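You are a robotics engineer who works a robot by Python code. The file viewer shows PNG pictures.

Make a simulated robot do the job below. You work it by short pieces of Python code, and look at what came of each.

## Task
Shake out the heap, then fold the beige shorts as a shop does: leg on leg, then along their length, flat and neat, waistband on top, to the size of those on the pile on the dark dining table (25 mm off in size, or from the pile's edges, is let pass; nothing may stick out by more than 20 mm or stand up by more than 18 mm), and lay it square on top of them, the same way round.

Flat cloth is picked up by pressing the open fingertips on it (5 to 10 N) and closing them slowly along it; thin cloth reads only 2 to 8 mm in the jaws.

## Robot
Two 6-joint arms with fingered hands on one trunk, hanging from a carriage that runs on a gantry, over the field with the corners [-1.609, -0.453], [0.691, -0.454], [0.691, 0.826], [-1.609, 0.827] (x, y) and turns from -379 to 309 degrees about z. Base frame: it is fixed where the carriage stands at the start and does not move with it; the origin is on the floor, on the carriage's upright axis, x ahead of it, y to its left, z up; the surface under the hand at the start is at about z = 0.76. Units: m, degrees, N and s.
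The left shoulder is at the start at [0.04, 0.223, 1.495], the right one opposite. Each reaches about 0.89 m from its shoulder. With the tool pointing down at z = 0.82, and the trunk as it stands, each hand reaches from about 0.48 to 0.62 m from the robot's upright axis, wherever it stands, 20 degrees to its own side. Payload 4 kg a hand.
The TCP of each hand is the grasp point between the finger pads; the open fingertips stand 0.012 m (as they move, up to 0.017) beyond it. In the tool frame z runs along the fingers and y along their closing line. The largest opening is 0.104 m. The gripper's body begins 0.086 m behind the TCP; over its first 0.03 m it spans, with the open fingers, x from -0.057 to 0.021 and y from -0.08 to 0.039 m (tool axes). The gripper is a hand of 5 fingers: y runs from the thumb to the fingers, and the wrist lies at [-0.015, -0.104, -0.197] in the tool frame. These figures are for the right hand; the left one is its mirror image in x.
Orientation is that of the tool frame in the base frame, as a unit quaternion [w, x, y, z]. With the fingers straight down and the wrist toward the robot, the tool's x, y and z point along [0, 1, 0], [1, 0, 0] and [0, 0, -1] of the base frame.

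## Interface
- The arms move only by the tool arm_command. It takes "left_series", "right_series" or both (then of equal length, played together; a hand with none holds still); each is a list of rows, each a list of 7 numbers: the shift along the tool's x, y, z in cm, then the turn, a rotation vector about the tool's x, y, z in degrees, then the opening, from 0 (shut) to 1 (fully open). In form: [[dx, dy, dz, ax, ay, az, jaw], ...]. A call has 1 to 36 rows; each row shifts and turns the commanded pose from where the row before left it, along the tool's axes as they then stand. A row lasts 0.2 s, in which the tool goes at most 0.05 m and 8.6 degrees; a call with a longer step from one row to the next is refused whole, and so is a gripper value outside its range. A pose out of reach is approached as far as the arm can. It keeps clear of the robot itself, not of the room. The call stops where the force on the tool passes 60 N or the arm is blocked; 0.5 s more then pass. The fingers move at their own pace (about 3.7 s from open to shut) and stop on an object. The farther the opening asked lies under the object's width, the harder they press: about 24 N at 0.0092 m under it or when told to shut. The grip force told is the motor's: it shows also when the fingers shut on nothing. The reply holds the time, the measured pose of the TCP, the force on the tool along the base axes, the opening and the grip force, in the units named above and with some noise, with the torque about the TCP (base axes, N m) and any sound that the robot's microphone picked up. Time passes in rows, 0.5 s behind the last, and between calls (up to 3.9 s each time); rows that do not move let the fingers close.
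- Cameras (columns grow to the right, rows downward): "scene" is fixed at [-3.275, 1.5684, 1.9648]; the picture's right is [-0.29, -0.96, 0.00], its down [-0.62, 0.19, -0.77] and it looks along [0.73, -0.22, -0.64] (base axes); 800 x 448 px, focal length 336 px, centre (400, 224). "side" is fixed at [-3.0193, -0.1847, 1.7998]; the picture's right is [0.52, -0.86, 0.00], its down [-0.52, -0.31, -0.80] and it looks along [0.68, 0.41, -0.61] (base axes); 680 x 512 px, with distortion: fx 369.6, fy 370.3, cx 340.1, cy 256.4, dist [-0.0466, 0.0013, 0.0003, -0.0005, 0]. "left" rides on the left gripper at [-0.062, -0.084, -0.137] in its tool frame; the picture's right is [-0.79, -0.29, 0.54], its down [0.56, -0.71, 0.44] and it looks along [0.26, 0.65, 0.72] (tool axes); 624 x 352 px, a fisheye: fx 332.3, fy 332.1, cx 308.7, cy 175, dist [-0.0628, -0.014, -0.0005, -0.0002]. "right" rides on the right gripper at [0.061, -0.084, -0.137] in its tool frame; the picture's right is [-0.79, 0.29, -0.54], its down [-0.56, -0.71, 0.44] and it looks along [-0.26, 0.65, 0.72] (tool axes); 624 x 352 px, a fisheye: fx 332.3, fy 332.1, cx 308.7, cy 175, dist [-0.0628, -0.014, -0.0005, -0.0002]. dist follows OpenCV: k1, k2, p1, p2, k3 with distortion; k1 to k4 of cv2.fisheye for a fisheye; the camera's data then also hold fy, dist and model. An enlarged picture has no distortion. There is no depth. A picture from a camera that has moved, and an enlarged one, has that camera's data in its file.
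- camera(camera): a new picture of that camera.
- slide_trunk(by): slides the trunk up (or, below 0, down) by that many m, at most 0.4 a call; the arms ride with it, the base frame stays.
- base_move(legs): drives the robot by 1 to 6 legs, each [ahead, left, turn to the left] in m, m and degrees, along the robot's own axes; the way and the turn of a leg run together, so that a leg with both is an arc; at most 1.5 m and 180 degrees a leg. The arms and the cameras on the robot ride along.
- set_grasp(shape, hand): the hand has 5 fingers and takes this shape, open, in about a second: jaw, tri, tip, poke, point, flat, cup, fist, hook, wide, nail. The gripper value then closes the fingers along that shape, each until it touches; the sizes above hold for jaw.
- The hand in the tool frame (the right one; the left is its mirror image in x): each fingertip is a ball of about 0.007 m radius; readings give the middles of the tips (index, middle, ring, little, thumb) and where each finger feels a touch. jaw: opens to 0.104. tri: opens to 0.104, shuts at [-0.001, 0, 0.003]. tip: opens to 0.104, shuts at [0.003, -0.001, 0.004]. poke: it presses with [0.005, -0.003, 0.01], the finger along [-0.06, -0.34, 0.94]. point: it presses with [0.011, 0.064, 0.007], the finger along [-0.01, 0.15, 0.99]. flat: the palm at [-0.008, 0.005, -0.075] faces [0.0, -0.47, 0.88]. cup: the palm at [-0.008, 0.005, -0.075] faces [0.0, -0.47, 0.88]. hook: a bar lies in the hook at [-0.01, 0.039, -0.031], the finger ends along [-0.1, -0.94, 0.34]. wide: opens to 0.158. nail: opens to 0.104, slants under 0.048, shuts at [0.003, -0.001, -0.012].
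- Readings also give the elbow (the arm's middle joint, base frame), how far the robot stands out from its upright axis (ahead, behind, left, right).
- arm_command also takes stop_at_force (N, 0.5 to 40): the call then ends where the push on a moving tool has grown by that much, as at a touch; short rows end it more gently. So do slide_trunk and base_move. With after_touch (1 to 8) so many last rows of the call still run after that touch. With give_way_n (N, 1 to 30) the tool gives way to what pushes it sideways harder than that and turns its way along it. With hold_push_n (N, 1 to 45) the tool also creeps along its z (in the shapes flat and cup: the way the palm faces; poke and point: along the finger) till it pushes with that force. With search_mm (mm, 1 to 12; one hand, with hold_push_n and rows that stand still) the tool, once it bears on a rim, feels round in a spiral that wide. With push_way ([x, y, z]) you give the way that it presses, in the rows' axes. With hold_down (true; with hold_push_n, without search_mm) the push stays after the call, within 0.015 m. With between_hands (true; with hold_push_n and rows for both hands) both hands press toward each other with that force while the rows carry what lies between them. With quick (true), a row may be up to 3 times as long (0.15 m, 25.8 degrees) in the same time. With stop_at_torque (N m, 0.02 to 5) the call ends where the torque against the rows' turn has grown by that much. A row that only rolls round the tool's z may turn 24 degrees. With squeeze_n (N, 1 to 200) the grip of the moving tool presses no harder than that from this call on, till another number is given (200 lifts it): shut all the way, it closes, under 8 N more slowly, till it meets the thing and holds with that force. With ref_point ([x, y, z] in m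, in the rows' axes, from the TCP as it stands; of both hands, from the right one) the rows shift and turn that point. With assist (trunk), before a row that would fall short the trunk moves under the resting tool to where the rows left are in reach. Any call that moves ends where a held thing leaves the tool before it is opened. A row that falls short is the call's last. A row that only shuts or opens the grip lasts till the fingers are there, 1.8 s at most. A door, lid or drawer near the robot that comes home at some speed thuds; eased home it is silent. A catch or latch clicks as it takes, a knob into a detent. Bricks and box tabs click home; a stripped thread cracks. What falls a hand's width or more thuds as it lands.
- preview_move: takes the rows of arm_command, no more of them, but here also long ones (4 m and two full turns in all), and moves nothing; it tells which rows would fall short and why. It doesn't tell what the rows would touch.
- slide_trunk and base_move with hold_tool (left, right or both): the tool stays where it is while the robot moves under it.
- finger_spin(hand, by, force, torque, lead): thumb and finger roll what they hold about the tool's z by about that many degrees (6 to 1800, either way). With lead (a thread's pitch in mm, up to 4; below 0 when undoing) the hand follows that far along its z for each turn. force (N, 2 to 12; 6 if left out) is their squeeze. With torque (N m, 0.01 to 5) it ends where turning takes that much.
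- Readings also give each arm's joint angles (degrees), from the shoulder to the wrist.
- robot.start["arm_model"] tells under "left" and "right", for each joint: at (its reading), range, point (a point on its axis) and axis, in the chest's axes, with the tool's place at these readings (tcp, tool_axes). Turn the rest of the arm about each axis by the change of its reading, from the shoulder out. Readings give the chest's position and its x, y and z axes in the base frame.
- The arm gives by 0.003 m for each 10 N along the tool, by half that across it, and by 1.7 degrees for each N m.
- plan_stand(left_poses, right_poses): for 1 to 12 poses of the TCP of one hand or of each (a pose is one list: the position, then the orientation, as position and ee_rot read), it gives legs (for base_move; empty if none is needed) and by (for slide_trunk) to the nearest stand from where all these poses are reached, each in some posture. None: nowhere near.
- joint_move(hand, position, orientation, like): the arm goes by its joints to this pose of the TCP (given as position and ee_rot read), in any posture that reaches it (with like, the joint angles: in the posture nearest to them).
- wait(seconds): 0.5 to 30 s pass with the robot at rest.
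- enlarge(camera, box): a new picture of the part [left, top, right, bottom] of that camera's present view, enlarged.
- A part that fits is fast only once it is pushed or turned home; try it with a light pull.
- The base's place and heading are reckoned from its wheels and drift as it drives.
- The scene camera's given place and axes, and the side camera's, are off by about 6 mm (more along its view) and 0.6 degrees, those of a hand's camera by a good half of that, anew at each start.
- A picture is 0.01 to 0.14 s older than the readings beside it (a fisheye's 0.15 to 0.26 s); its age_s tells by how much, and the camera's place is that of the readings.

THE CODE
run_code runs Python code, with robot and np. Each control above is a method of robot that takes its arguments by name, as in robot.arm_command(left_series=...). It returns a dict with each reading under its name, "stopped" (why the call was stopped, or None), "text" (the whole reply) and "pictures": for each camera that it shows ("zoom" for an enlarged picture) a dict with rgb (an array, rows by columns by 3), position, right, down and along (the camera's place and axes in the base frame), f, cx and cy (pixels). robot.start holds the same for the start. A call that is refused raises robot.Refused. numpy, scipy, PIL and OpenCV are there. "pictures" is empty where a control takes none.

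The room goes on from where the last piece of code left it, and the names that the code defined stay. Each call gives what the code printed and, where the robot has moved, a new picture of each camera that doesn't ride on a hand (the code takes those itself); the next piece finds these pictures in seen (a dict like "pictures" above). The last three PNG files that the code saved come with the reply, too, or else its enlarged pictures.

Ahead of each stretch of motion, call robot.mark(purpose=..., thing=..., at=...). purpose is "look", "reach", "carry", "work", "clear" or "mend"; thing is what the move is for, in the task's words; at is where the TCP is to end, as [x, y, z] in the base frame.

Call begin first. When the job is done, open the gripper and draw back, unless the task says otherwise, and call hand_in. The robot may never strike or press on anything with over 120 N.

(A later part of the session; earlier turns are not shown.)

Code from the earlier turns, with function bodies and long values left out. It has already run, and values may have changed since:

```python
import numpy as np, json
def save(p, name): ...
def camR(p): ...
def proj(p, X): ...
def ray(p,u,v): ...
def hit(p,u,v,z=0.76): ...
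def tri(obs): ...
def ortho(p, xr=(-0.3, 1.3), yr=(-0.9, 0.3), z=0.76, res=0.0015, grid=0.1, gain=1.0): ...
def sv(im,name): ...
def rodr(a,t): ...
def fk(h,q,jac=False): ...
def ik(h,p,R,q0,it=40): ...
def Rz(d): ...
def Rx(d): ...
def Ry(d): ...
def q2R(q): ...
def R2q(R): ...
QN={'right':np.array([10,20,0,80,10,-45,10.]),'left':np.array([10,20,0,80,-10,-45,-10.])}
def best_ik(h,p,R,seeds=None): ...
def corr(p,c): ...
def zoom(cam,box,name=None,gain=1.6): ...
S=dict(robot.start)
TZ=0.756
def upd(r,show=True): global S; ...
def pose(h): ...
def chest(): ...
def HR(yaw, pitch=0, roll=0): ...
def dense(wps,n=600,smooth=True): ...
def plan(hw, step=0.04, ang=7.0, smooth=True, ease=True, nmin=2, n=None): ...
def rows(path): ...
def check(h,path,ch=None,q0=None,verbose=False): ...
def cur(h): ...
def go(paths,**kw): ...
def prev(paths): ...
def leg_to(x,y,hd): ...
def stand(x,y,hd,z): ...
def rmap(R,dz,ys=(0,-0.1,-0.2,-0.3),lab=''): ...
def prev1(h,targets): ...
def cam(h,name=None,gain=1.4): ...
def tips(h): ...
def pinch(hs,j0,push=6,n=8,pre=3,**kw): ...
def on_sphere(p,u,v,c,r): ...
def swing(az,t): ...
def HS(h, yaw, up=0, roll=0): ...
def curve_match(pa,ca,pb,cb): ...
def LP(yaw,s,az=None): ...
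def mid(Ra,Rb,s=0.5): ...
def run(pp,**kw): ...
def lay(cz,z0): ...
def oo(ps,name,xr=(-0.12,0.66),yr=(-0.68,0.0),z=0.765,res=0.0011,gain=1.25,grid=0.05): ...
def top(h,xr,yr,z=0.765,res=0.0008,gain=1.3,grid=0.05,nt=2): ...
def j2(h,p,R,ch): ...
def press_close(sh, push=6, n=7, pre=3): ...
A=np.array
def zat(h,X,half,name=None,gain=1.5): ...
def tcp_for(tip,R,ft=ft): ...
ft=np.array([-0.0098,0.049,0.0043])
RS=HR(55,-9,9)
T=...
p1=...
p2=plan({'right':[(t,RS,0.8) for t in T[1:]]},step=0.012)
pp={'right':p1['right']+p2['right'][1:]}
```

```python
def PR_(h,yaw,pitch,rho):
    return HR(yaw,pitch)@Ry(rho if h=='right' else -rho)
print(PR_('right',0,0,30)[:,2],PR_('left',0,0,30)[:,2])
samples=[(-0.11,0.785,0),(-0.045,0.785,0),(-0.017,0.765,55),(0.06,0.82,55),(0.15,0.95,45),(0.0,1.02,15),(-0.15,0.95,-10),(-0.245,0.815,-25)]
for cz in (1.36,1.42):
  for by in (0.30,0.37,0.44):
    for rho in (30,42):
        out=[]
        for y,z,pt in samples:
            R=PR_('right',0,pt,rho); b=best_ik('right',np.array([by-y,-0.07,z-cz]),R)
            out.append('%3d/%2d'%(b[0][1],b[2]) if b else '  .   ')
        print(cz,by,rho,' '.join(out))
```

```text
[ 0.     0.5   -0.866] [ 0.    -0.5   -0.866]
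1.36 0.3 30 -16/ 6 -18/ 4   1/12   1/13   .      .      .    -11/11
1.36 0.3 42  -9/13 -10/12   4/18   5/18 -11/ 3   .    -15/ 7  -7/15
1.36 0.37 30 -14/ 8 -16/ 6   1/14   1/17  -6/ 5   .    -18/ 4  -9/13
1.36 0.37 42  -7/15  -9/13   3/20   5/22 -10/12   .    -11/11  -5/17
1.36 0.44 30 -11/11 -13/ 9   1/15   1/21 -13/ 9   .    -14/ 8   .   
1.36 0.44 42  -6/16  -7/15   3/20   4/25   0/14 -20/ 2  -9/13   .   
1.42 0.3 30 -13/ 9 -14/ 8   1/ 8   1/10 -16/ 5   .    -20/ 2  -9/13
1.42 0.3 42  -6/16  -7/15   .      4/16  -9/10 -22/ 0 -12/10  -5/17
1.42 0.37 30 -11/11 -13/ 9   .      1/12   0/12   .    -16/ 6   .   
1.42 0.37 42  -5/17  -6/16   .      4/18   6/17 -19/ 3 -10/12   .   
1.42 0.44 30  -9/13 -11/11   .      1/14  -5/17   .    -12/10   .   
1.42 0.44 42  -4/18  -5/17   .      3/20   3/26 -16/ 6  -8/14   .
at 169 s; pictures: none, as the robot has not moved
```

```python
samples=[(-0.11,0.79,0),(-0.05,0.79,0),(-0.017,0.765,50),(0.06,0.82,52),(0.135,0.92,52),(0.08,0.97,48),(0.0,0.985,40),(-0.08,0.97,28),(-0.16,0.92,10),(-0.245,0.815,-12)]
for cz in (1.36,1.39):
  for by in (0.34,0.38):
    for rho in (38,45):
        out=[]; q=QN['right']
        for y,z,pt in samples:
            R=PR_('right',0,pt,rho); b=best_ik('right',np.array([by-y,-0.07,z-cz]),R)
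            out.append('%3d/%2d/%3d'%(b[0][1],b[2],b[0][5]) if b else '    .     ')
        print(cz,by,rho,' '.join(out))
```

```text
1.36 0.34 38 -10/12/-51 -12/10/-51   3/22/-49   4/22/-46   6/12/-40   0/10/-31 -15/ 7/-42 -18/ 4/-52 -14/ 8/-60  -8/14/-58
1.36 0.34 45  -7/15/-50  -7/15/-50   4/24/-55   5/24/-52   9/15/-44  -8/14/ 48  -6/ 9/-40 -11/11/-50  -9/13/-58  -5/17/-56
1.36 0.38 38  -9/13/-50 -11/11/-51   2/24/-48   3/25/-44   5/17/-36  -4/11/-32 -15/ 7/-43 -17/ 5/-51 -12/10/-58  -7/15/-52
1.36 0.38 45  -6/16/-49  -7/15/-50   4/25/-55   5/26/-50   8/20/-41  -7/15/ 45  -7/13/-41 -10/12/-49  -8/14/-57  -4/18/-51
1.39 0.34 38  -9/13/-46 -10/12/-47   3/19/-55   3/19/-51   5/16/-44   1/16/-31 -11/11/-38 -16/ 6/-47 -13/ 9/-55  -7/15/-52
1.39 0.34 45  -6/16/-46  -6/16/-46   4/21/-63   5/22/-57   8/18/-48   7/19/-34  -3/15/-37  -9/13/-46  -8/14/-54  -4/18/-51
1.39 0.38 38  -8/14/-45 -10/12/-46   2/20/-55   3/21/-49   4/20/-40  -1/17/-31 -12/10/-38 -14/ 8/-47 -11/11/-54  -6/16/-44
1.39 0.38 45  -5/17/-45  -6/16/-46   4/22/-63   5/23/-55   7/23/-44   4/21/-33  -4/18/-38  -8/14/-45  -7/15/-52  -3/19/-42
at 169 s; pictures: none, as the robot has not moved
```

```python
c,Rc=chest(); hd=S['robot x, y, heading'][2]
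def cf(a,l,z): p=c+Rc@np.array([a,l,0]); p[2]=z; return p
robot.mark(purpose='reach',thing='waistband of the beige shorts',at=[0.18,-0.11,0.785])
pr,Rr=pose('right')
RRt=PR_('right',hd,20,32); RLt=PR_('left',hd,20,32)
pp=plan({'left':[cur('left'),(cf(0.25,0.235,0.93),mid(pose('left')[1],RLt,0.3),0.2),(cf(0.39,0.11,0.965),RLt,0.0)],
         'right':[cur('right'),(pr+[0.04,0.0,0.07],mid(Rr,RRt,0.3),0.55),(cf(0.39,-0.11,0.965),RRt,0.0)]},step=0.04)
for h in pp: print(len(pp[h]),check(h,pp[h]))
if run(pp):
    upd(robot.base_move(legs=[leg_to(0.152,0.36,-86.2)]))
    sv(top('left',(-0.05,0.38),(-0.58,0.0),gain=1.3,res=0.0007,z=0.772),'tl.png')
    sv(top('right',(-0.05,0.38),(-0.58,0.0),gain=1.4,res=0.0007,z=0.772),'tr.png')
    s9=zoom('side',[533,128,612,172],'s9.png',1.3)
```

```text
16 {'margin': np.float64(16.1), 'err': np.float64(0.0001), 'dq': np.float64(2.8), 'q': array([-22.2,  -6.9,   0. , 106.8,  45.6, -35. , -26.8]), 'elmin': array([-0.275, -0.152,  1.188]), 'elmax': array([-0.163, -0.049,  1.243])}
16 {'margin': np.float64(11.2), 'err': np.float64(0.0), 'dq': np.float64(7.1), 'q': array([-22.2,  -7. ,   0. , 106.8,  45.4, -34.9, -26.7]), 'elmin': array([-0.25 , -0.703,  1.188]), 'elmax': array([-0.121, -0.513,  1.307])}
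t 172.8 stopped None base [-0.0801, -0.3228, 6.6] chest [-0.0816, -0.3261, 1.5153]
  left [0.2933, -0.1715, 0.9654] F [0.6, 0.0, 0.0] w 0.0 g 2.8 q [-22.1, -6.8, 0.0, 106.8, 45.6, -35.2, -26.7] el [-0.163, -0.152, 1.187]
  right [0.3178, -0.3897, 0.9659] F [0.0, -1.0, 0.6] w 0.0 g 12.2 q [-22.3, -6.9, 0.0, 107.0, 45.6, -35.1, -26.8] el [-0.122, -0.514, 1.188]
t 177.2 stopped None base [0.1548, 0.3714, -85.7] chest [0.1542, 0.3694, 1.5153]
  left [0.2929, -0.0112, 0.9654] F [0.0, -0.6, 0.3] w 0.0 g 3.2 q [-22.1, -6.8, 0.0, 106.9, 45.6, -35.2, -26.7] el [0.331, 0.444, 1.187]
  right [0.0739, -0.0273, 0.9659] F [-0.9, -0.1, 0.6] w 0.0 g 2.8 q [-22.3, -6.9, 0.0, 107.0, 45.6, -35.1, -26.8] el [-0.032, 0.417, 1.188]
at 177 s; pictures: scene, side, tl.png, tr.png, s9.png
```

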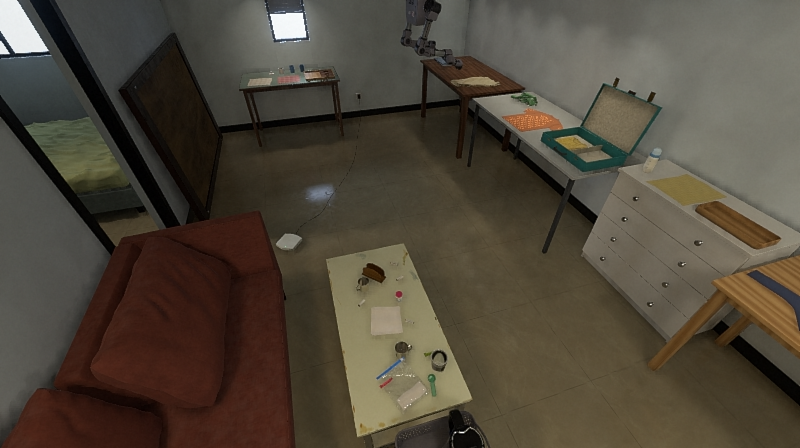

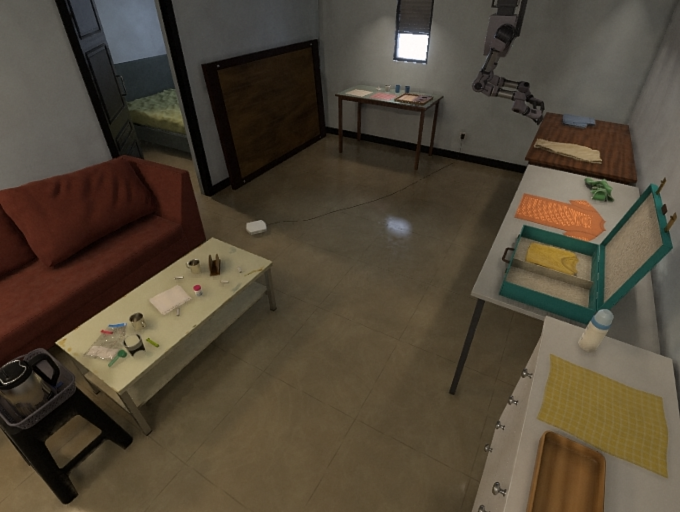

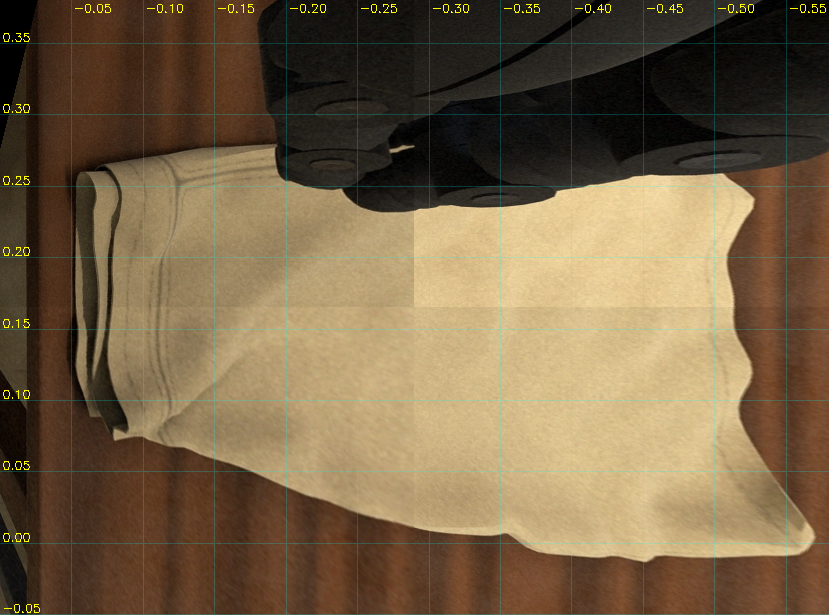

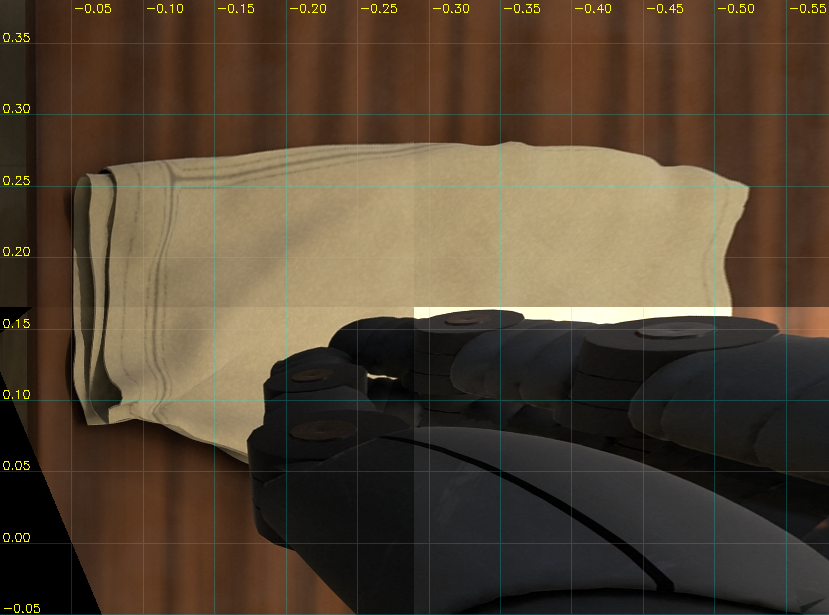

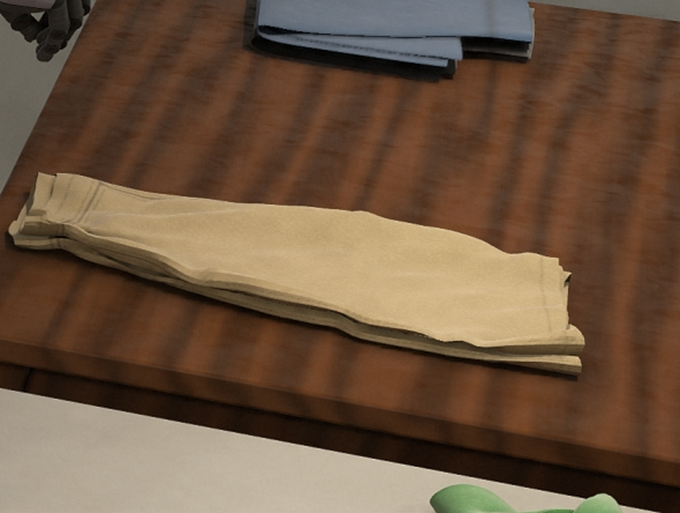

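```python
e1=zat('right',[0.175,-0.07,0.772],120,'e1.png',1.5)
e2=zat('left',[0.175,-0.07,0.772],120,'e2.png',1.4)
sv(np.vstack([ortho(p,xr=(0.05,0.30),yr=(-0.16,0.02),z=0.756,res=0.0004,grid=0.01,gain=1.5).transpose(1,0,2)[::-1,:] for p in (e1,e2)]).copy(),'o1.png')
sv(np.hstack([ortho(p,xr=(0.05,0.30),yr=(-0.16,0.02),z=0.756,res=0.0004,grid=0.02,gain=1.5) for p in (e1,e2)]),'o1.png')
```

```text
at 177 s; pictures: e1.png, e2.png, o1.png
```

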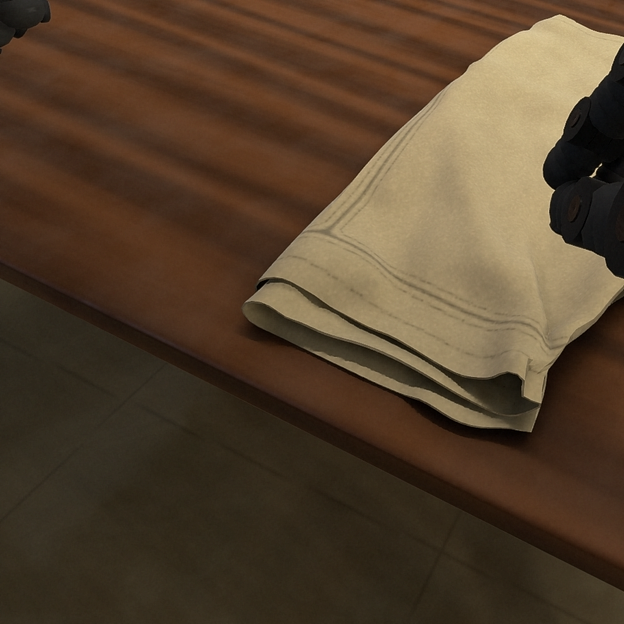

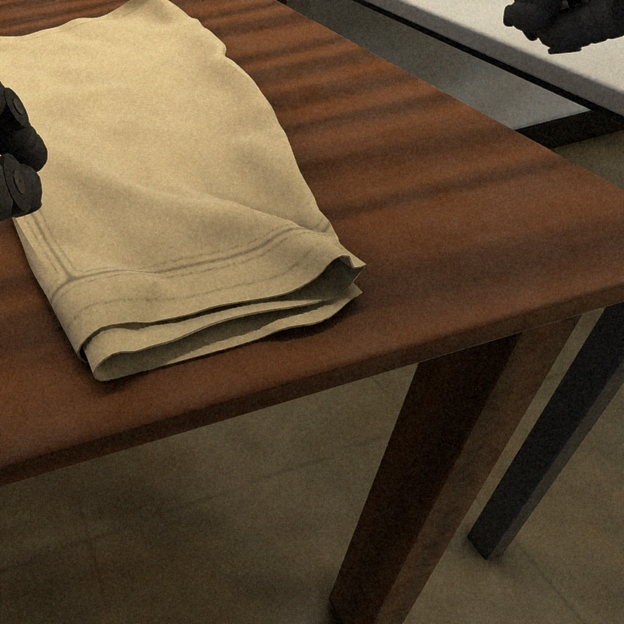

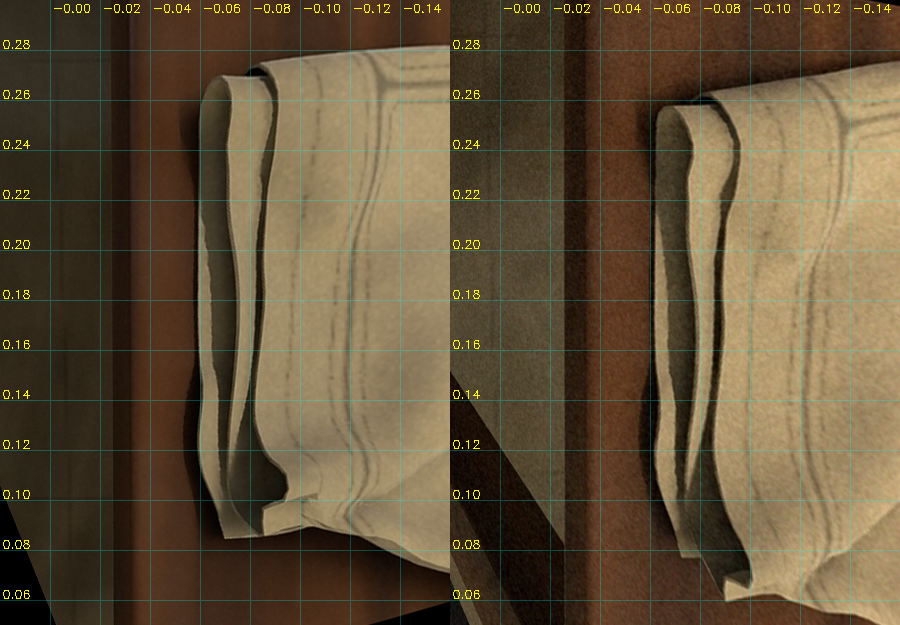

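```python
upd(robot.slide_trunk(by=-0.125))
RLp=PR_('left',-90,25,30); RRp=PR_('right',-90,25,30)
PL=A([0.226,-0.113,0.79]); PR=A([0.130,-0.113,0.79])
pp=plan({'left':[cur('left'),(PL+[0.006,0.012,0.03],RLp,0),(PL,RLp,0)],'right':[cur('right'),(PR+[-0.006,0.012,0.03],RRp,0),(PR,RRp,0)]},step=0.02)
for h in pp: print(check(h,pp[h]))
if run(pp):
    F0={h:A(S[h+'_contact_force']) for h in pp}
    pp=plan({h:[cur(h),(pose(h)[0]-[0,0,0.012],pose(h)[1],0)] for h in pp},step=0.002,ease=False)
    go(pp,stop_at_force=6)
    print(tips('left'),tips('right'))
```

```text
t 179.3 stopped None base [0.1551, 0.3716, -85.7] chest [0.1547, 0.3696, 1.3906]
  left [0.2934, -0.0112, 0.8407] F [-0.2, -0.6, 0.0] w 0.0 g 3.0 q [-22.1, -6.8, 0.0, 106.8, 45.6, -35.2, -26.7] el [0.332, 0.444, 1.063]
  right [0.0744, -0.0271, 0.8415] F [-0.8, 0.0, 0.4] w 0.0 g 2.9 q [-22.3, -6.9, 0.0, 107.0, 45.7, -35.1, -26.8] el [-0.031, 0.418, 1.063]
{'margin': np.float64(9.7), 'err': np.float64(0.0001), 'dq': np.float64(4.9), 'q': array([ -3.1, -11.7,   0. ,  79.1,  56.7, -27.4, -48.1]), 'elmin': array([0.3  , 0.329, 1.053]), 'elmax': array([0.332, 0.444, 1.063])}
{'margin': np.float64(8.6), 'err': np.float64(0.0001), 'dq': np.float64(4.6), 'q': array([ -7. , -12.6,   0. ,  82.5,  52. , -20. , -41.7]), 'elmin': array([-0.032,  0.329,  1.054]), 'elmax': array([0.018, 0.417, 1.063])}
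NOT RUN: left hand would fall short: row 4, 5, 6, 7 (row 4: the arm would meet the robot's body; short by 0.004 m and 0.0 degrees; another posture of the arm reaches the last pose; with assist the robot looks for a place from which the rows are in reach)
right hand would fall short: row 4, 5, 6, 7 (row 4: the arm would meet the robot's body; short by 0.004 m and 0.0 degrees; another posture of the arm reaches the last pose; with assist the robot looks for a place from which the rows are in reach)
left fingertips at the last pose, as now bent (base frame): [[0.219, -0.118, 0.791], [0.233, -0.12, 0.785], [0.248, -0.122, 0.779], [0.27, -0.122, 0.781], [0.225, -0.11, 0.785]]
right fingertips at the last pose, as now bent (base frame): [[0.137, -0.117, 0.79], [0.123, -0.12, 0.784], [0.108, -0.122, 0.778], [0.086, -0.122, 0.781], [0.13, -0.109, 0.785]]
at 179 s; pictures: scene, side
```

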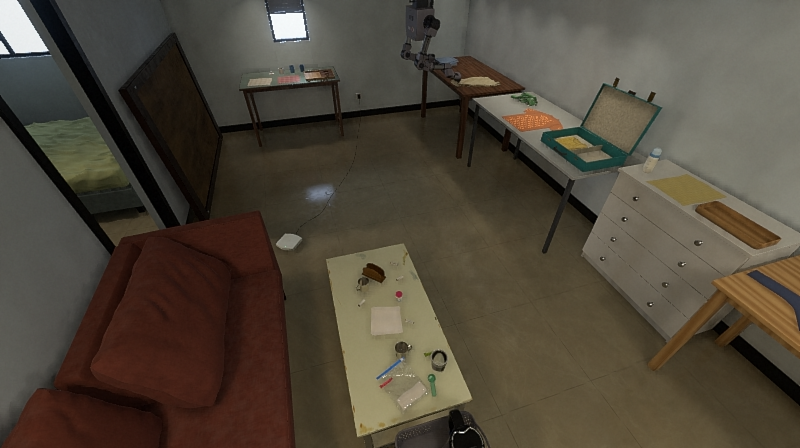

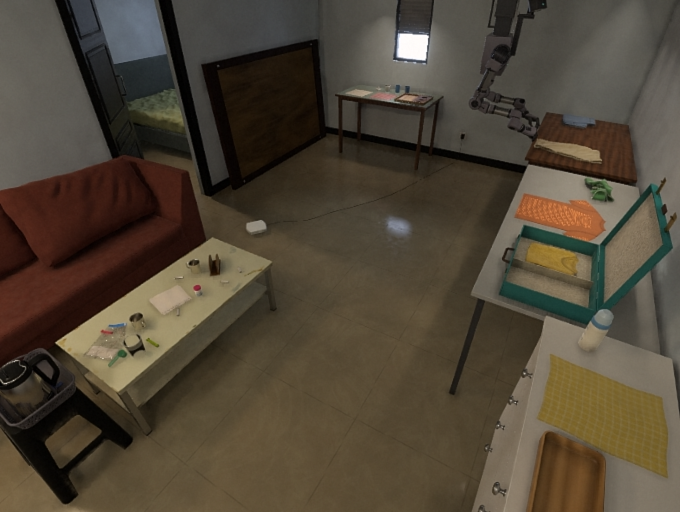

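```python
RLp=PR_('left',-104,28,32); RRp=PR_('right',-73,28,32)
PL=A([0.226,-0.110,0.792]); PR=A([0.130,-0.110,0.792])
pp=plan({'left':[cur('left'),(PL+[0.006,0.012,0.03],RLp,0),(PL,RLp,0)],'right':[cur('right'),(PR+[-0.006,0.012,0.03],RRp,0),(PR,RRp,0)]},step=0.02)
for h in pp: print(check(h,pp[h]))
if run(pp):
    F0={h:A(S[h+'_contact_force']) for h in pp}
    pp=plan({h:[cur(h),(pose(h)[0]-[0,0,0.014],pose(h)[1],0)] for h in pp},step=0.002,ease=False)
    go(pp,stop_at_force=6)
    print(tips('left'),tips('right'))
```

```text
{'margin': np.float64(15.5), 'err': np.float64(0.0001), 'dq': np.float64(6.6), 'q': array([  2.5,  -4.6,   0. ,  72.9,  73.7, -41.7, -61.8]), 'elmin': array([0.33 , 0.299, 1.047]), 'elmax': array([0.356, 0.444, 1.063])}
{'margin': np.float64(16.1), 'err': np.float64(0.0002), 'dq': np.float64(6.3), 'q': array([ -1.5,  -3.2,   0. ,  77.6,  74.4, -37.2, -59.3]), 'elmin': array([-0.044,  0.293,  1.046]), 'elmax': array([-0.029,  0.417,  1.063])}
t 181.7 stopped None base [0.1551, 0.3716, -85.7] chest [0.1547, 0.3695, 1.3906]
  left [0.2262, -0.1101, 0.7916] F [0.2, -0.7, 0.0] w 0.0 g 23.8 q [2.6, -4.5, 0.0, 72.8, 73.8, -41.8, -61.8] el [0.356, 0.299, 1.049]
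  right [0.1297, -0.1109, 0.7914] F [-1.0, -0.2, 1.1] w 0.0 g 24.3 q [-1.6, -3.4, 0.0, 77.7, 73.6, -36.8, -58.8] el [-0.043, 0.294, 1.046]
t 183.6 stopped stopped in row 7 (right hand): the force on the tool changed by as much as was asked; the commanded pose now lies on the row's line, as far along as the tool got base [0.1551, 0.3715, -85.7] chest [0.1548, 0.3692, 1.3905]
  left [0.226, -0.1103, 0.7834] F [0.1, -0.6, 1.1] w 0.0 g 24.4 q [3.5, -4.2, 0.0, 70.2, 76.0, -41.4, -64.3] el [0.359, 0.294, 1.05]
  right [0.1307, -0.1113, 0.7847] F [-0.8, -1.3, 2.9] w 0.0 g 24.1 q [-0.9, -3.2, 0.0, 75.8, 75.5, -36.4, -61.0] el [-0.043, 0.29, 1.047]
[[ 0.2188 -0.1126  0.7854]
 [ 0.2304 -0.1196  0.7775]
 [ 0.2455 -0.1215  0.772 ]
 [ 0.2659 -0.1272  0.7723]
 [ 0.2261 -0.1119  0.7824]] [[ 0.1385 -0.1125  0.787 ]
 [ 0.1266 -0.1205  0.779 ]
 [ 0.11   -0.1218  0.772 ]
 [ 0.0913 -0.1296  0.7749]
 [ 0.1292 -0.1115  0.7822]]
at 184 s; pictures: scene, side
```

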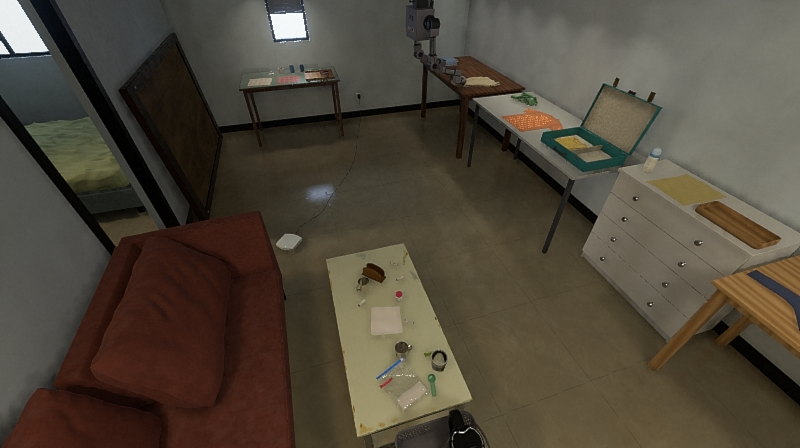

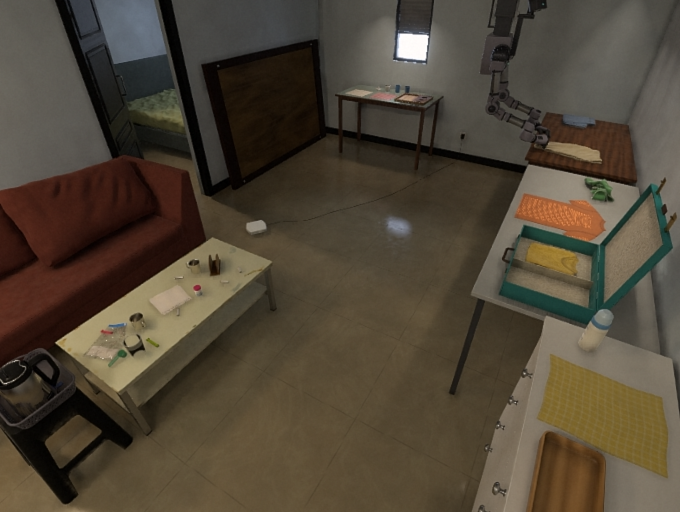

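```python
robot.mark(purpose='work',thing='slide the waistband of the beige shorts over the table edge',at=[0.226,-0.045,0.781])
pl,Rl=pose('left'); pr,Rr=pose('right')
pl1=pl-[0,0,0.0035]; pr1=pr-[0,0,0.003]
p2=plan({'left':[(pl1,Rl,0),(pl1+[0,0.064,0],Rl,0)],'right':[(pr1,Rr,0),(pr1+[0,0.068,0],Rr,0)]},step=0.009)
pp={'left':[cur('left'),(pl1,Rl,0)]+p2['left'],'right':[cur('right'),(pr1,Rr,0)]+p2['right']}
if run(pp):
    e1=zat('right',[0.175,-0.02,0.772],170,'e1.png',1.5)
    e2=zat('left',[0.175,-0.02,0.772],170,'e2.png',1.4)
    s9=zoom('side',[522,128,612,172],'s9.png',1.3)
```

```text
t 186.4 stopped None base [0.1551, 0.3716, -85.7] chest [0.1547, 0.3687, 1.3907]
  left [0.2258, -0.0498, 0.7822] F [0.1, -2.1, 5.7] w 0.0 g 23.6 q [-7.0, -4.2, 0.0, 81.0, 76.0, -42.1, -64.6] el [0.354, 0.357, 1.046]
  right [0.129, -0.0451, 0.7838] F [-0.9, -2.9, 6.6] w 0.0 g 23.9 q [-11.8, -4.0, 0.0, 85.9, 76.0, -36.7, -62.8] el [-0.044, 0.355, 1.048]
at 186 s; pictures: scene, side, e1.png, e2.png, s9.png
```

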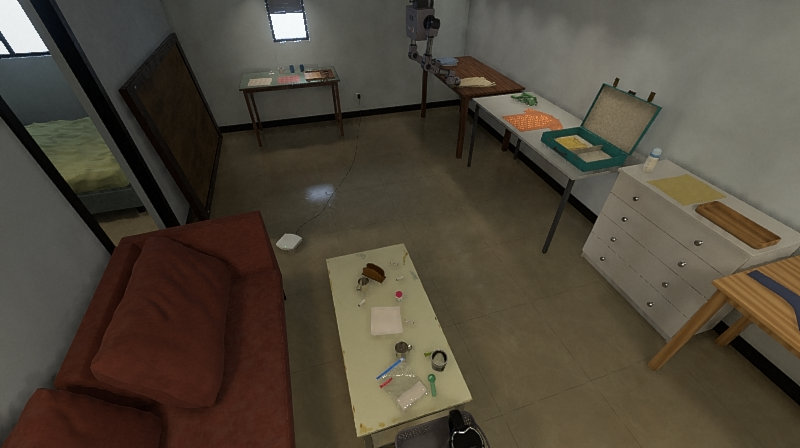

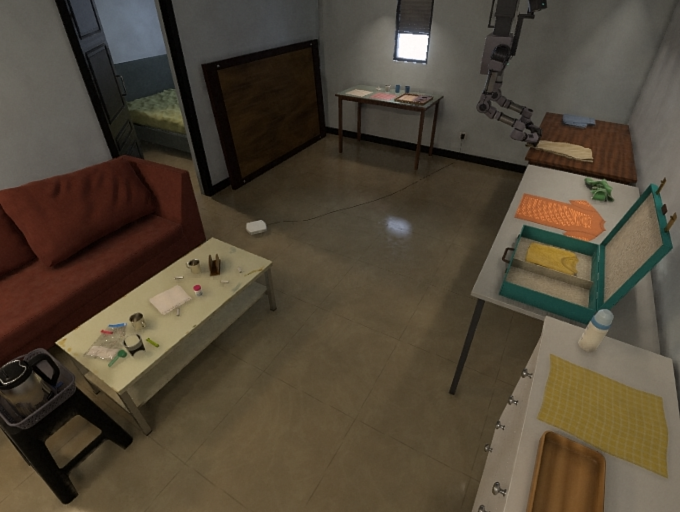

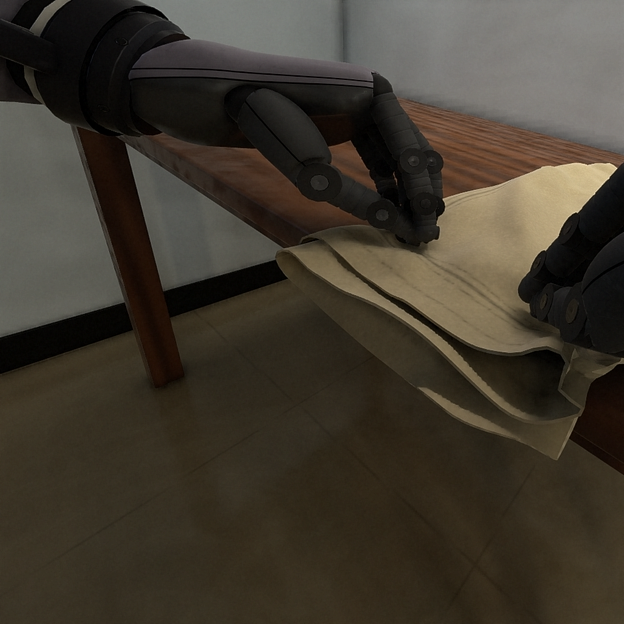

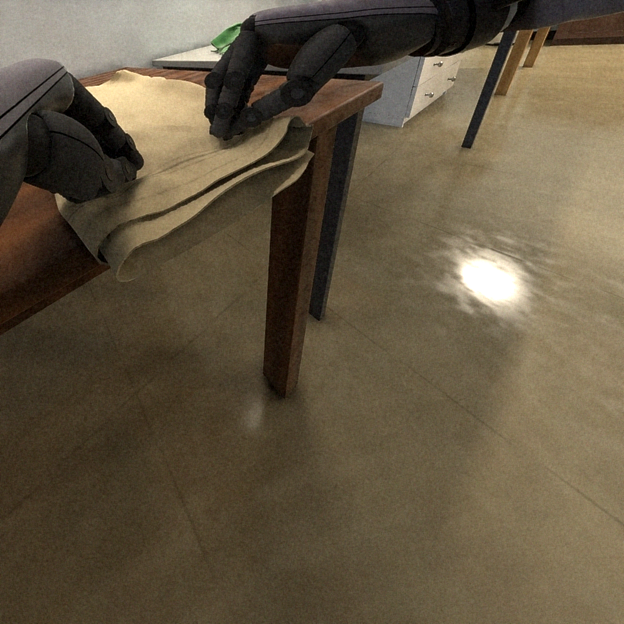

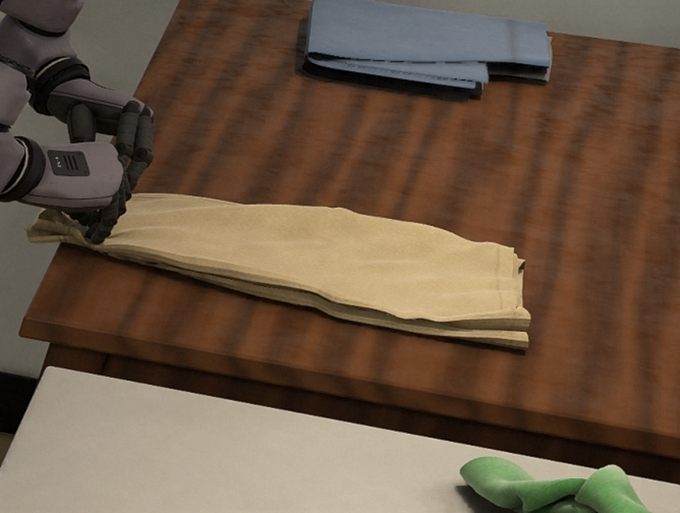

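```python
print('low -x',tri([(e1,557,459),(e2,313,153)]))
print('up -x',tri([(e1,582,412),(e2,311,130)]), tri([(e1,566,362),(e2,298,117)]))
print('inner +x',tri([(e1,277,256),(e2,121,279)]))
print('outer +x',tri([(e1,303,239),(e2,101,255)]))
print('table edge',hit(e1,283,246,TZ),hit(e1,200,190,TZ),hit(e1,623,450,TZ),hit(e2,0,318,TZ),hit(e2,382,84,TZ))
for pt in (50,58):
    print(pt,j2('left',[0.243,-0.017,0.772],PR_('left',-90,pt,45),chest()),j2('right',[0.112,-0.017,0.772],PR_('right',-90,pt,45),chest()))
```

```text
low -x (array([0.0868, 0.0021, 0.7589]), [0.0008637755683185405, 0.0008637755683185956])
up -x (array([ 0.0844, -0.0028,  0.7775]), [1.8959804855350254e-05, 1.8959804855362227e-05]) (array([ 0.0953, -0.0068,  0.7904]), [0.0007895417861483052, 0.0007895417861483072])
inner +x (array([0.2628, 0.0064, 0.7647]), [0.0005746625718494781, 0.0005746625718493799])
outer +x (array([ 0.2664, -0.0087,  0.7688]), [0.0008733927673600434, 0.0008733927673600517])
table edge [ 0.2887 -0.0087  0.756 ] [ 0.4073 -0.0088  0.756 ] [ 0.0685 -0.0176  0.756 ] [ 0.3199 -0.0167  0.756 ] [-0.1384 -0.0313  0.756 ]
50 [0, 4, 45, 136, -63, -120] [-5, 4, 49, 145, -60, -126]
58 None [5, 3, 26, 150, -77, -139]
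at 186 s; pictures: none, as the robot has not moved
```

```python
robot.mark(purpose='reach',thing='waistband of the beige shorts',at=[0.242,-0.024,0.773])
RLq=PR_('left',-90,50,45); RRq=PR_('right',-90,50,45)
def wp(h,x):
    p,R=pose(h); Rq=RLq if h=='left' else RRq
    return [cur(h),(p+[0,0.004,0.018],R,0.1),(A([(p[0]+x)/2,-0.012,0.812]),mid(R,Rq,0.5),0.35),(A([x,0.004,0.80]),mid(R,Rq,0.9),0.55),(A([x,0.0,0.778]),Rq,0.68),(A([x,-0.023,0.774]),Rq,0.68)]
pp=plan({'left':wp('left',0.242),'right':wp('right',0.110)},step=0.009,ang=4)
for h in pp: print(len(pp[h]),check(h,pp[h]))
print(np.round([(p+R@A([0,-0.008-0.052*j,0.003]))[1:] for p,R,j in pp['right']],3).tolist())
if run(pp):
    e1=zat('right',[0.175,-0.02,0.772],170,'e1.png',1.6)
    e2=zat('left',[0.175,-0.02,0.772],170,'e2.png',1.4)
    print(tips('left'),tips('right'))
```

```text
18 {'margin': np.float64(18.1), 'err': np.float64(0.0001), 'dq': np.float64(9.4), 'q': array([   0.5,    3.9,    0. ,   45.2,  136.1,  -62.9, -119.7]), 'elmin': array([0.349, 0.314, 1.046]), 'elmax': array([0.406, 0.403, 1.05 ])}
18 {'margin': np.float64(18.1), 'err': np.float64(0.0002), 'dq': np.float64(11.6), 'q': array([  -4.9,    3.8,    0. ,   49.4,  145.3,  -59.2, -125.8]), 'elmin': array([-0.093,  0.309,  1.046]), 'elmax': array([-0.039,  0.392,  1.055])}
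[[-0.039, 0.778], [-0.038, 0.78], [-0.036, 0.786], [-0.032, 0.792], [-0.024, 0.795], [-0.016, 0.796], [-0.008, 0.796], [0.001, 0.795], [0.01, 0.792], [0.018, 0.786], [0.025, 0.777], [0.027, 0.767], [0.027, 0.757], [0.027, 0.746], [0.021, 0.741], [0.012, 0.74], [0.006, 0.739], [0.003, 0.739]]
t 190.3 stopped None base [0.1551, 0.3716, -85.7] chest [0.1546, 0.3697, 1.3906]
  left [0.2417, -0.0189, 0.7719] F [-0.1, -0.4, -0.2] w 0.0687 g 0.1 q [0.2, 3.9, 0.0, 45.5, 135.8, -62.6, -119.2] el [0.406, 0.317, 1.047]
  right [0.11, -0.0198, 0.7712] F [-1.3, -0.2, 0.6] w 0.0705 g 0.0 q [-4.5, 3.8, 0.0, 48.2, 145.3, -59.8, -125.5] el [-0.087, 0.308, 1.046]
[[ 0.232  -0.0435  0.8056]
 [ 0.245  -0.0543  0.7974]
 [ 0.2631 -0.0623  0.79  ]
 [ 0.2873 -0.0681  0.7855]
 [ 0.2401  0.0068  0.7372]] [[ 0.1192 -0.045   0.806 ]
 [ 0.106  -0.0546  0.7967]
 [ 0.0892 -0.0648  0.7892]
 [ 0.0644 -0.0689  0.7852]
 [ 0.1121  0.0071  0.7367]]
at 190 s; pictures: scene, side, e1.png, e2.png
```

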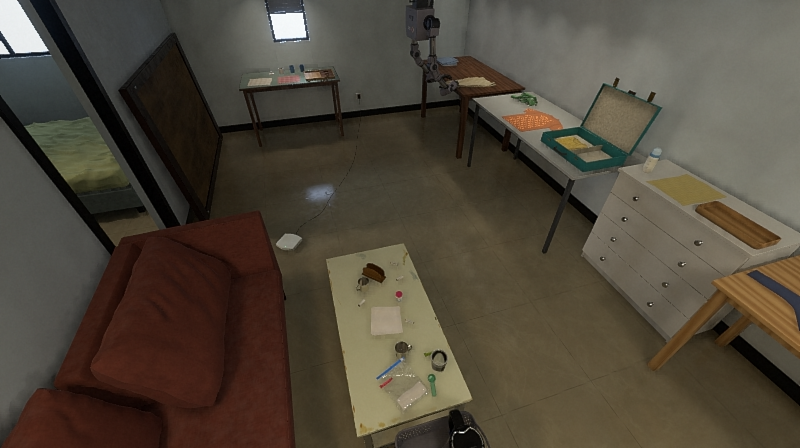

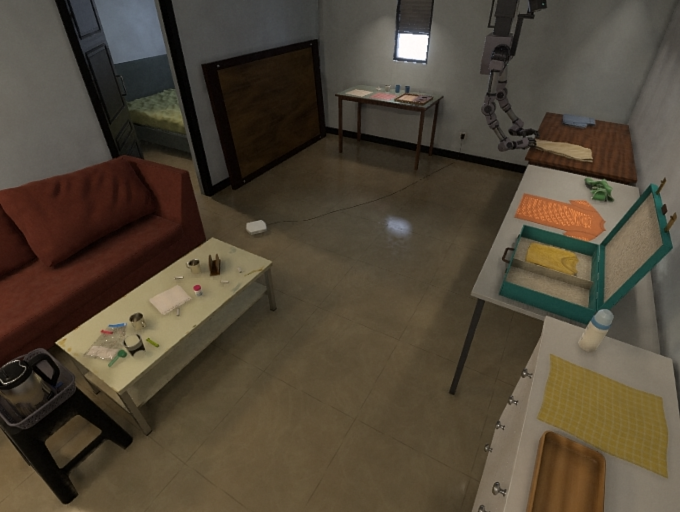

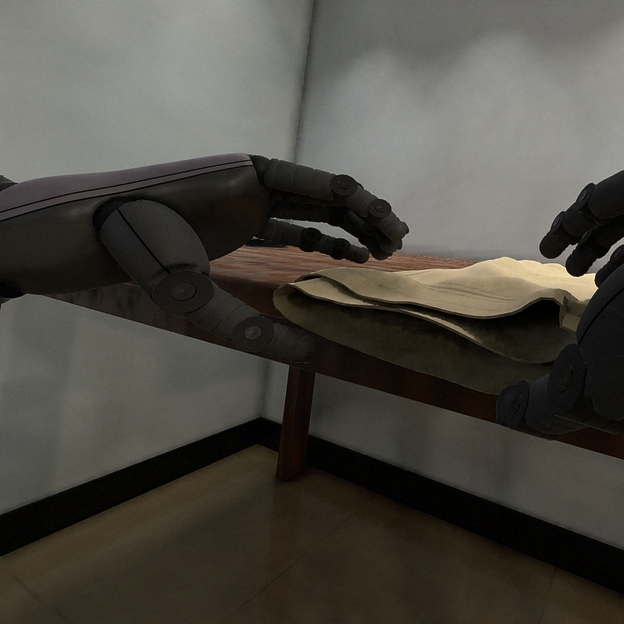

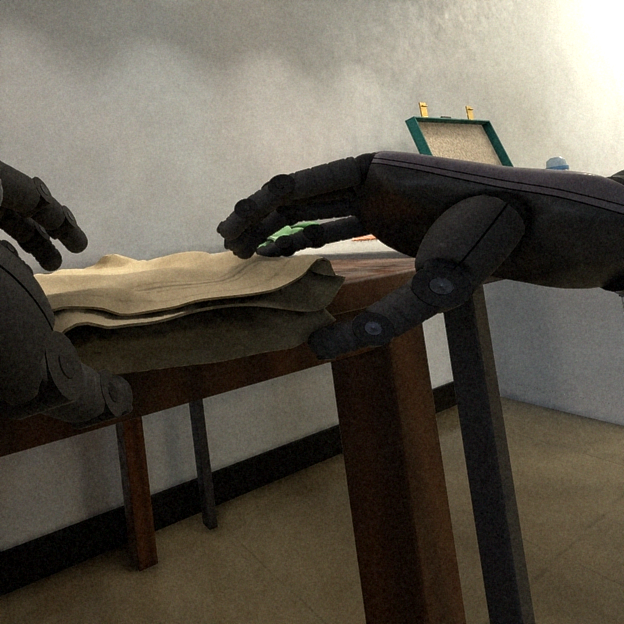

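```python
_=curve_match(e1,[(290,322),(320,340),(370,360),(430,378),(490,393)],e2,[(60,365),(80,372),(150,372),(230,360),(305,343),(335,320)])
```

```text
(290, 322) [0.242  0.0092 0.7485] 0.0 [107. 372.]
(320, 340) [0.2105 0.0158 0.7458] 0.0 [181. 367.]
(370, 360) [0.1605 0.0339 0.7506] 0.0001 [305. 343.]
(430, 378) [0.1422 0.0194 0.7437] 0.0008 [305. 343.]
(490, 393) [0.1221 0.0033 0.7367] 0.0009 [305. 343.]
at 190 s; pictures: none, as the robot has not moved
```

```python
pp={}
for h,x,Rq in (('left',0.242,RLq),('right',0.110,RRq)):
    P=lambda y,z: A([x,y,z])
    pp[h]=[cur(h),(P(-0.021,0.769),Rq,0.8),(P(-0.024,0.768),Rq,0.8),(P(-0.029,0.768),Rq,0.8),(P(-0.031,0.768),Rq,0.72)]+[(P(-0.031+0.006*s,0.768+0.005*s),Rq,0.72*(1-s)) for s in np.linspace(0,1,14)[1:]]+[(P(-0.025,0.773),Rq,0)]*2
    print(check(h,pp[h]))
if run(pp):
    e1=zat('right',[0.175,-0.02,0.772],170,'e1.png',1.7)
    e2=zat('left',[0.175,-0.02,0.772],170,'e2.png',1.5)
```

```text
{'margin': np.float64(26.8), 'err': np.float64(0.0002), 'dq': np.float64(3.9), 'q': array([   1.4,    3.9,    0. ,   43.7,  136.2,  -63.3, -120.1]), 'elmin': array([0.406, 0.291, 1.047]), 'elmax': array([0.407, 0.317, 1.051])}
{'margin': np.float64(18.2), 'err': np.float64(0.0001), 'dq': np.float64(1.5), 'q': array([  -4.1,    3.8,    0. ,   48.3,  145.3,  -59.5, -125.9]), 'elmin': array([-0.087,  0.291,  1.046]), 'elmax': array([-0.086,  0.308,  1.047])}
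t 197.9 stopped None base [0.1551, 0.3716, -85.7] chest [0.1546, 0.3691, 1.3906]
  left [0.2421, -0.0268, 0.7735] F [-0.1, -2.5, 2.9] w 0.0085 g 13.1 q [1.5, 3.9, 0.0, 43.7, 136.0, -63.3, -120.2] el [0.406, 0.309, 1.048]
  right [0.1097, -0.0271, 0.7736] F [-1.5, -1.2, 4.0] w 0.011 g 20.3 q [-4.0, 3.9, 0.0, 48.5, 145.0, -59.4, -125.9] el [-0.087, 0.305, 1.046]
at 198 s; pictures: scene, side, e1.png, e2.png
```

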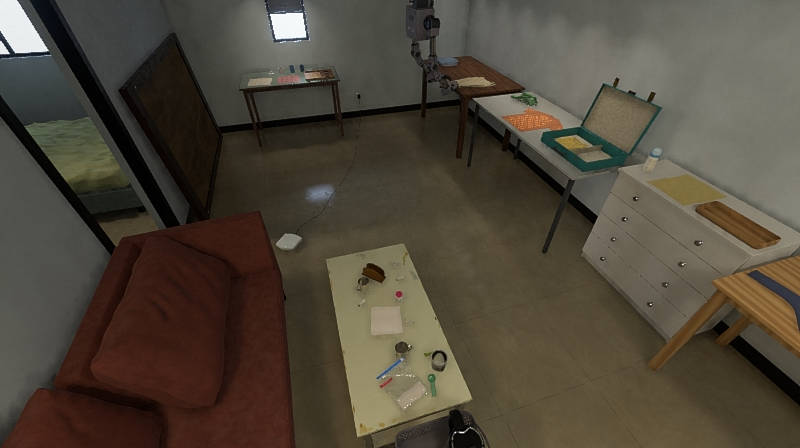

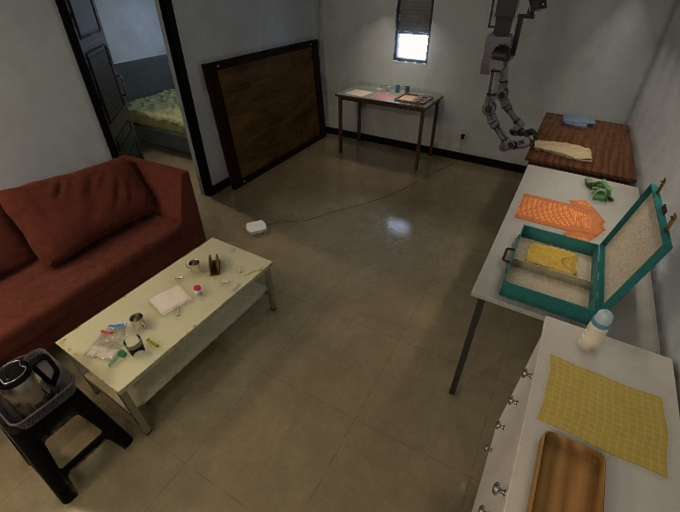

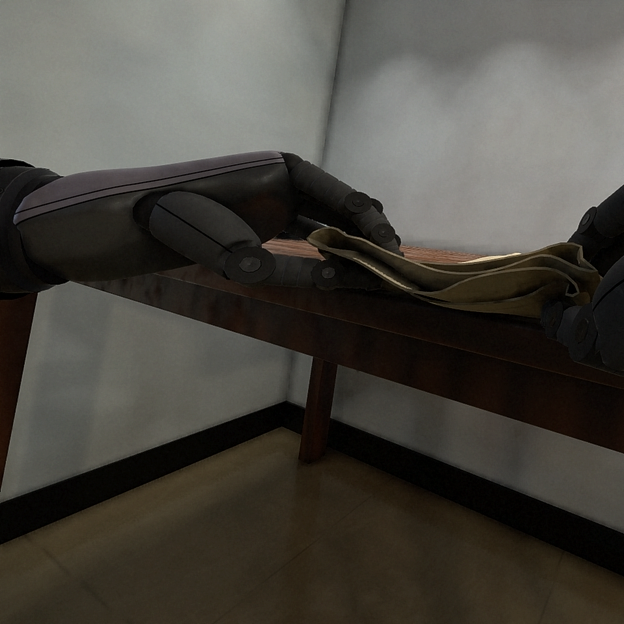

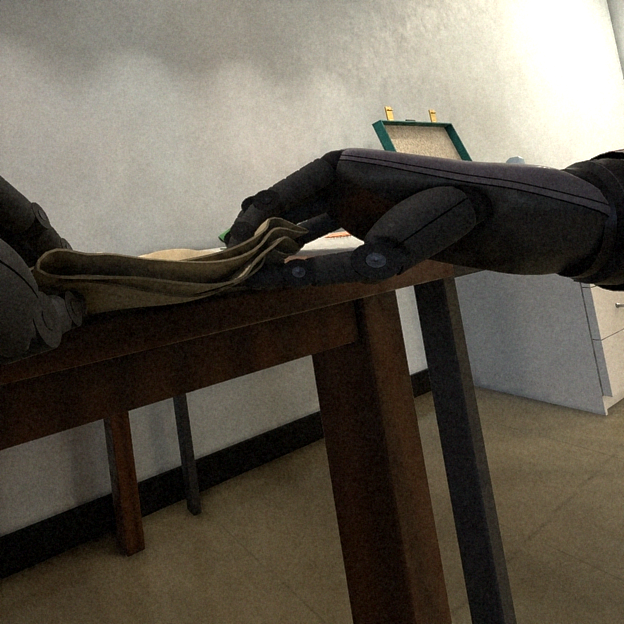

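```python
robot.mark(purpose='work',thing='fold the beige shorts along their length, waistband on top',at=[0.242,-0.239,0.815])
def wp2(h,x,dy,pts): return [cur(h)]+[(A([x,y+dy,z]),PR_(h,-90,pt,45),0) for y,z,pt in pts]
pts=[(-0.015,0.785,50),(0.03,0.82,50),(0.065,0.90,50),(0.075,0.985,47)]
pp=plan({'left':wp2('left',0.243,-0.002,pts),'right':wp2('right',0.109,0.002,pts)},step=0.015)
for h in pp: print(len(pp[h]),check(h,pp[h]))
if run(pp):
    s9=zoom('side',[500,105,600,175],'s9.png',1.4); c9=zoom('scene',[425,45,510,95],'c9.png',1.4)
    oo([c9,s9],'o1.png',xr=(-0.08,0.36),yr=(-0.35,0.1),z=0.768,res=0.0008)
```

```text
20 {'margin': np.float64(18.0), 'err': np.float64(0.0002), 'dq': np.float64(6.4), 'q': array([-39.4,   4.8,   0. , 126. , 103.7, -36.5, -71.2]), 'elmin': array([0.394, 0.308, 1.046]), 'elmax': array([0.407, 0.542, 1.106])}
20 {'margin': np.float64(16.6), 'err': np.float64(0.0001), 'dq': np.float64(5.7), 'q': array([-45.2,   0.6,   0. , 127.4, 109.4, -31.6, -81.3]), 'elmin': array([-0.104,  0.304,  1.046]), 'elmax': array([-0.085,  0.534,  1.126])}
t 202.2 stopped None base [0.1551, 0.3716, -85.7] chest [0.1547, 0.3697, 1.3906]
  left [0.2435, 0.074, 0.9844] F [-0.2, -0.7, -0.8] w 0.0049 g 10.1 q [-39.6, 4.7, 0.0, 125.9, 104.6, -36.1, -72.3] el [0.394, 0.543, 1.107]
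  right [0.1094, 0.0783, 0.984] F [-1.1, -0.3, -0.3] w 0.0032 g 24.3 q [-45.1, 0.9, 0.0, 126.9, 111.0, -31.6, -82.6] el [-0.087, 0.534, 1.126]
at 202 s; pictures: scene, side, s9.png, c9.png, o1.png
```

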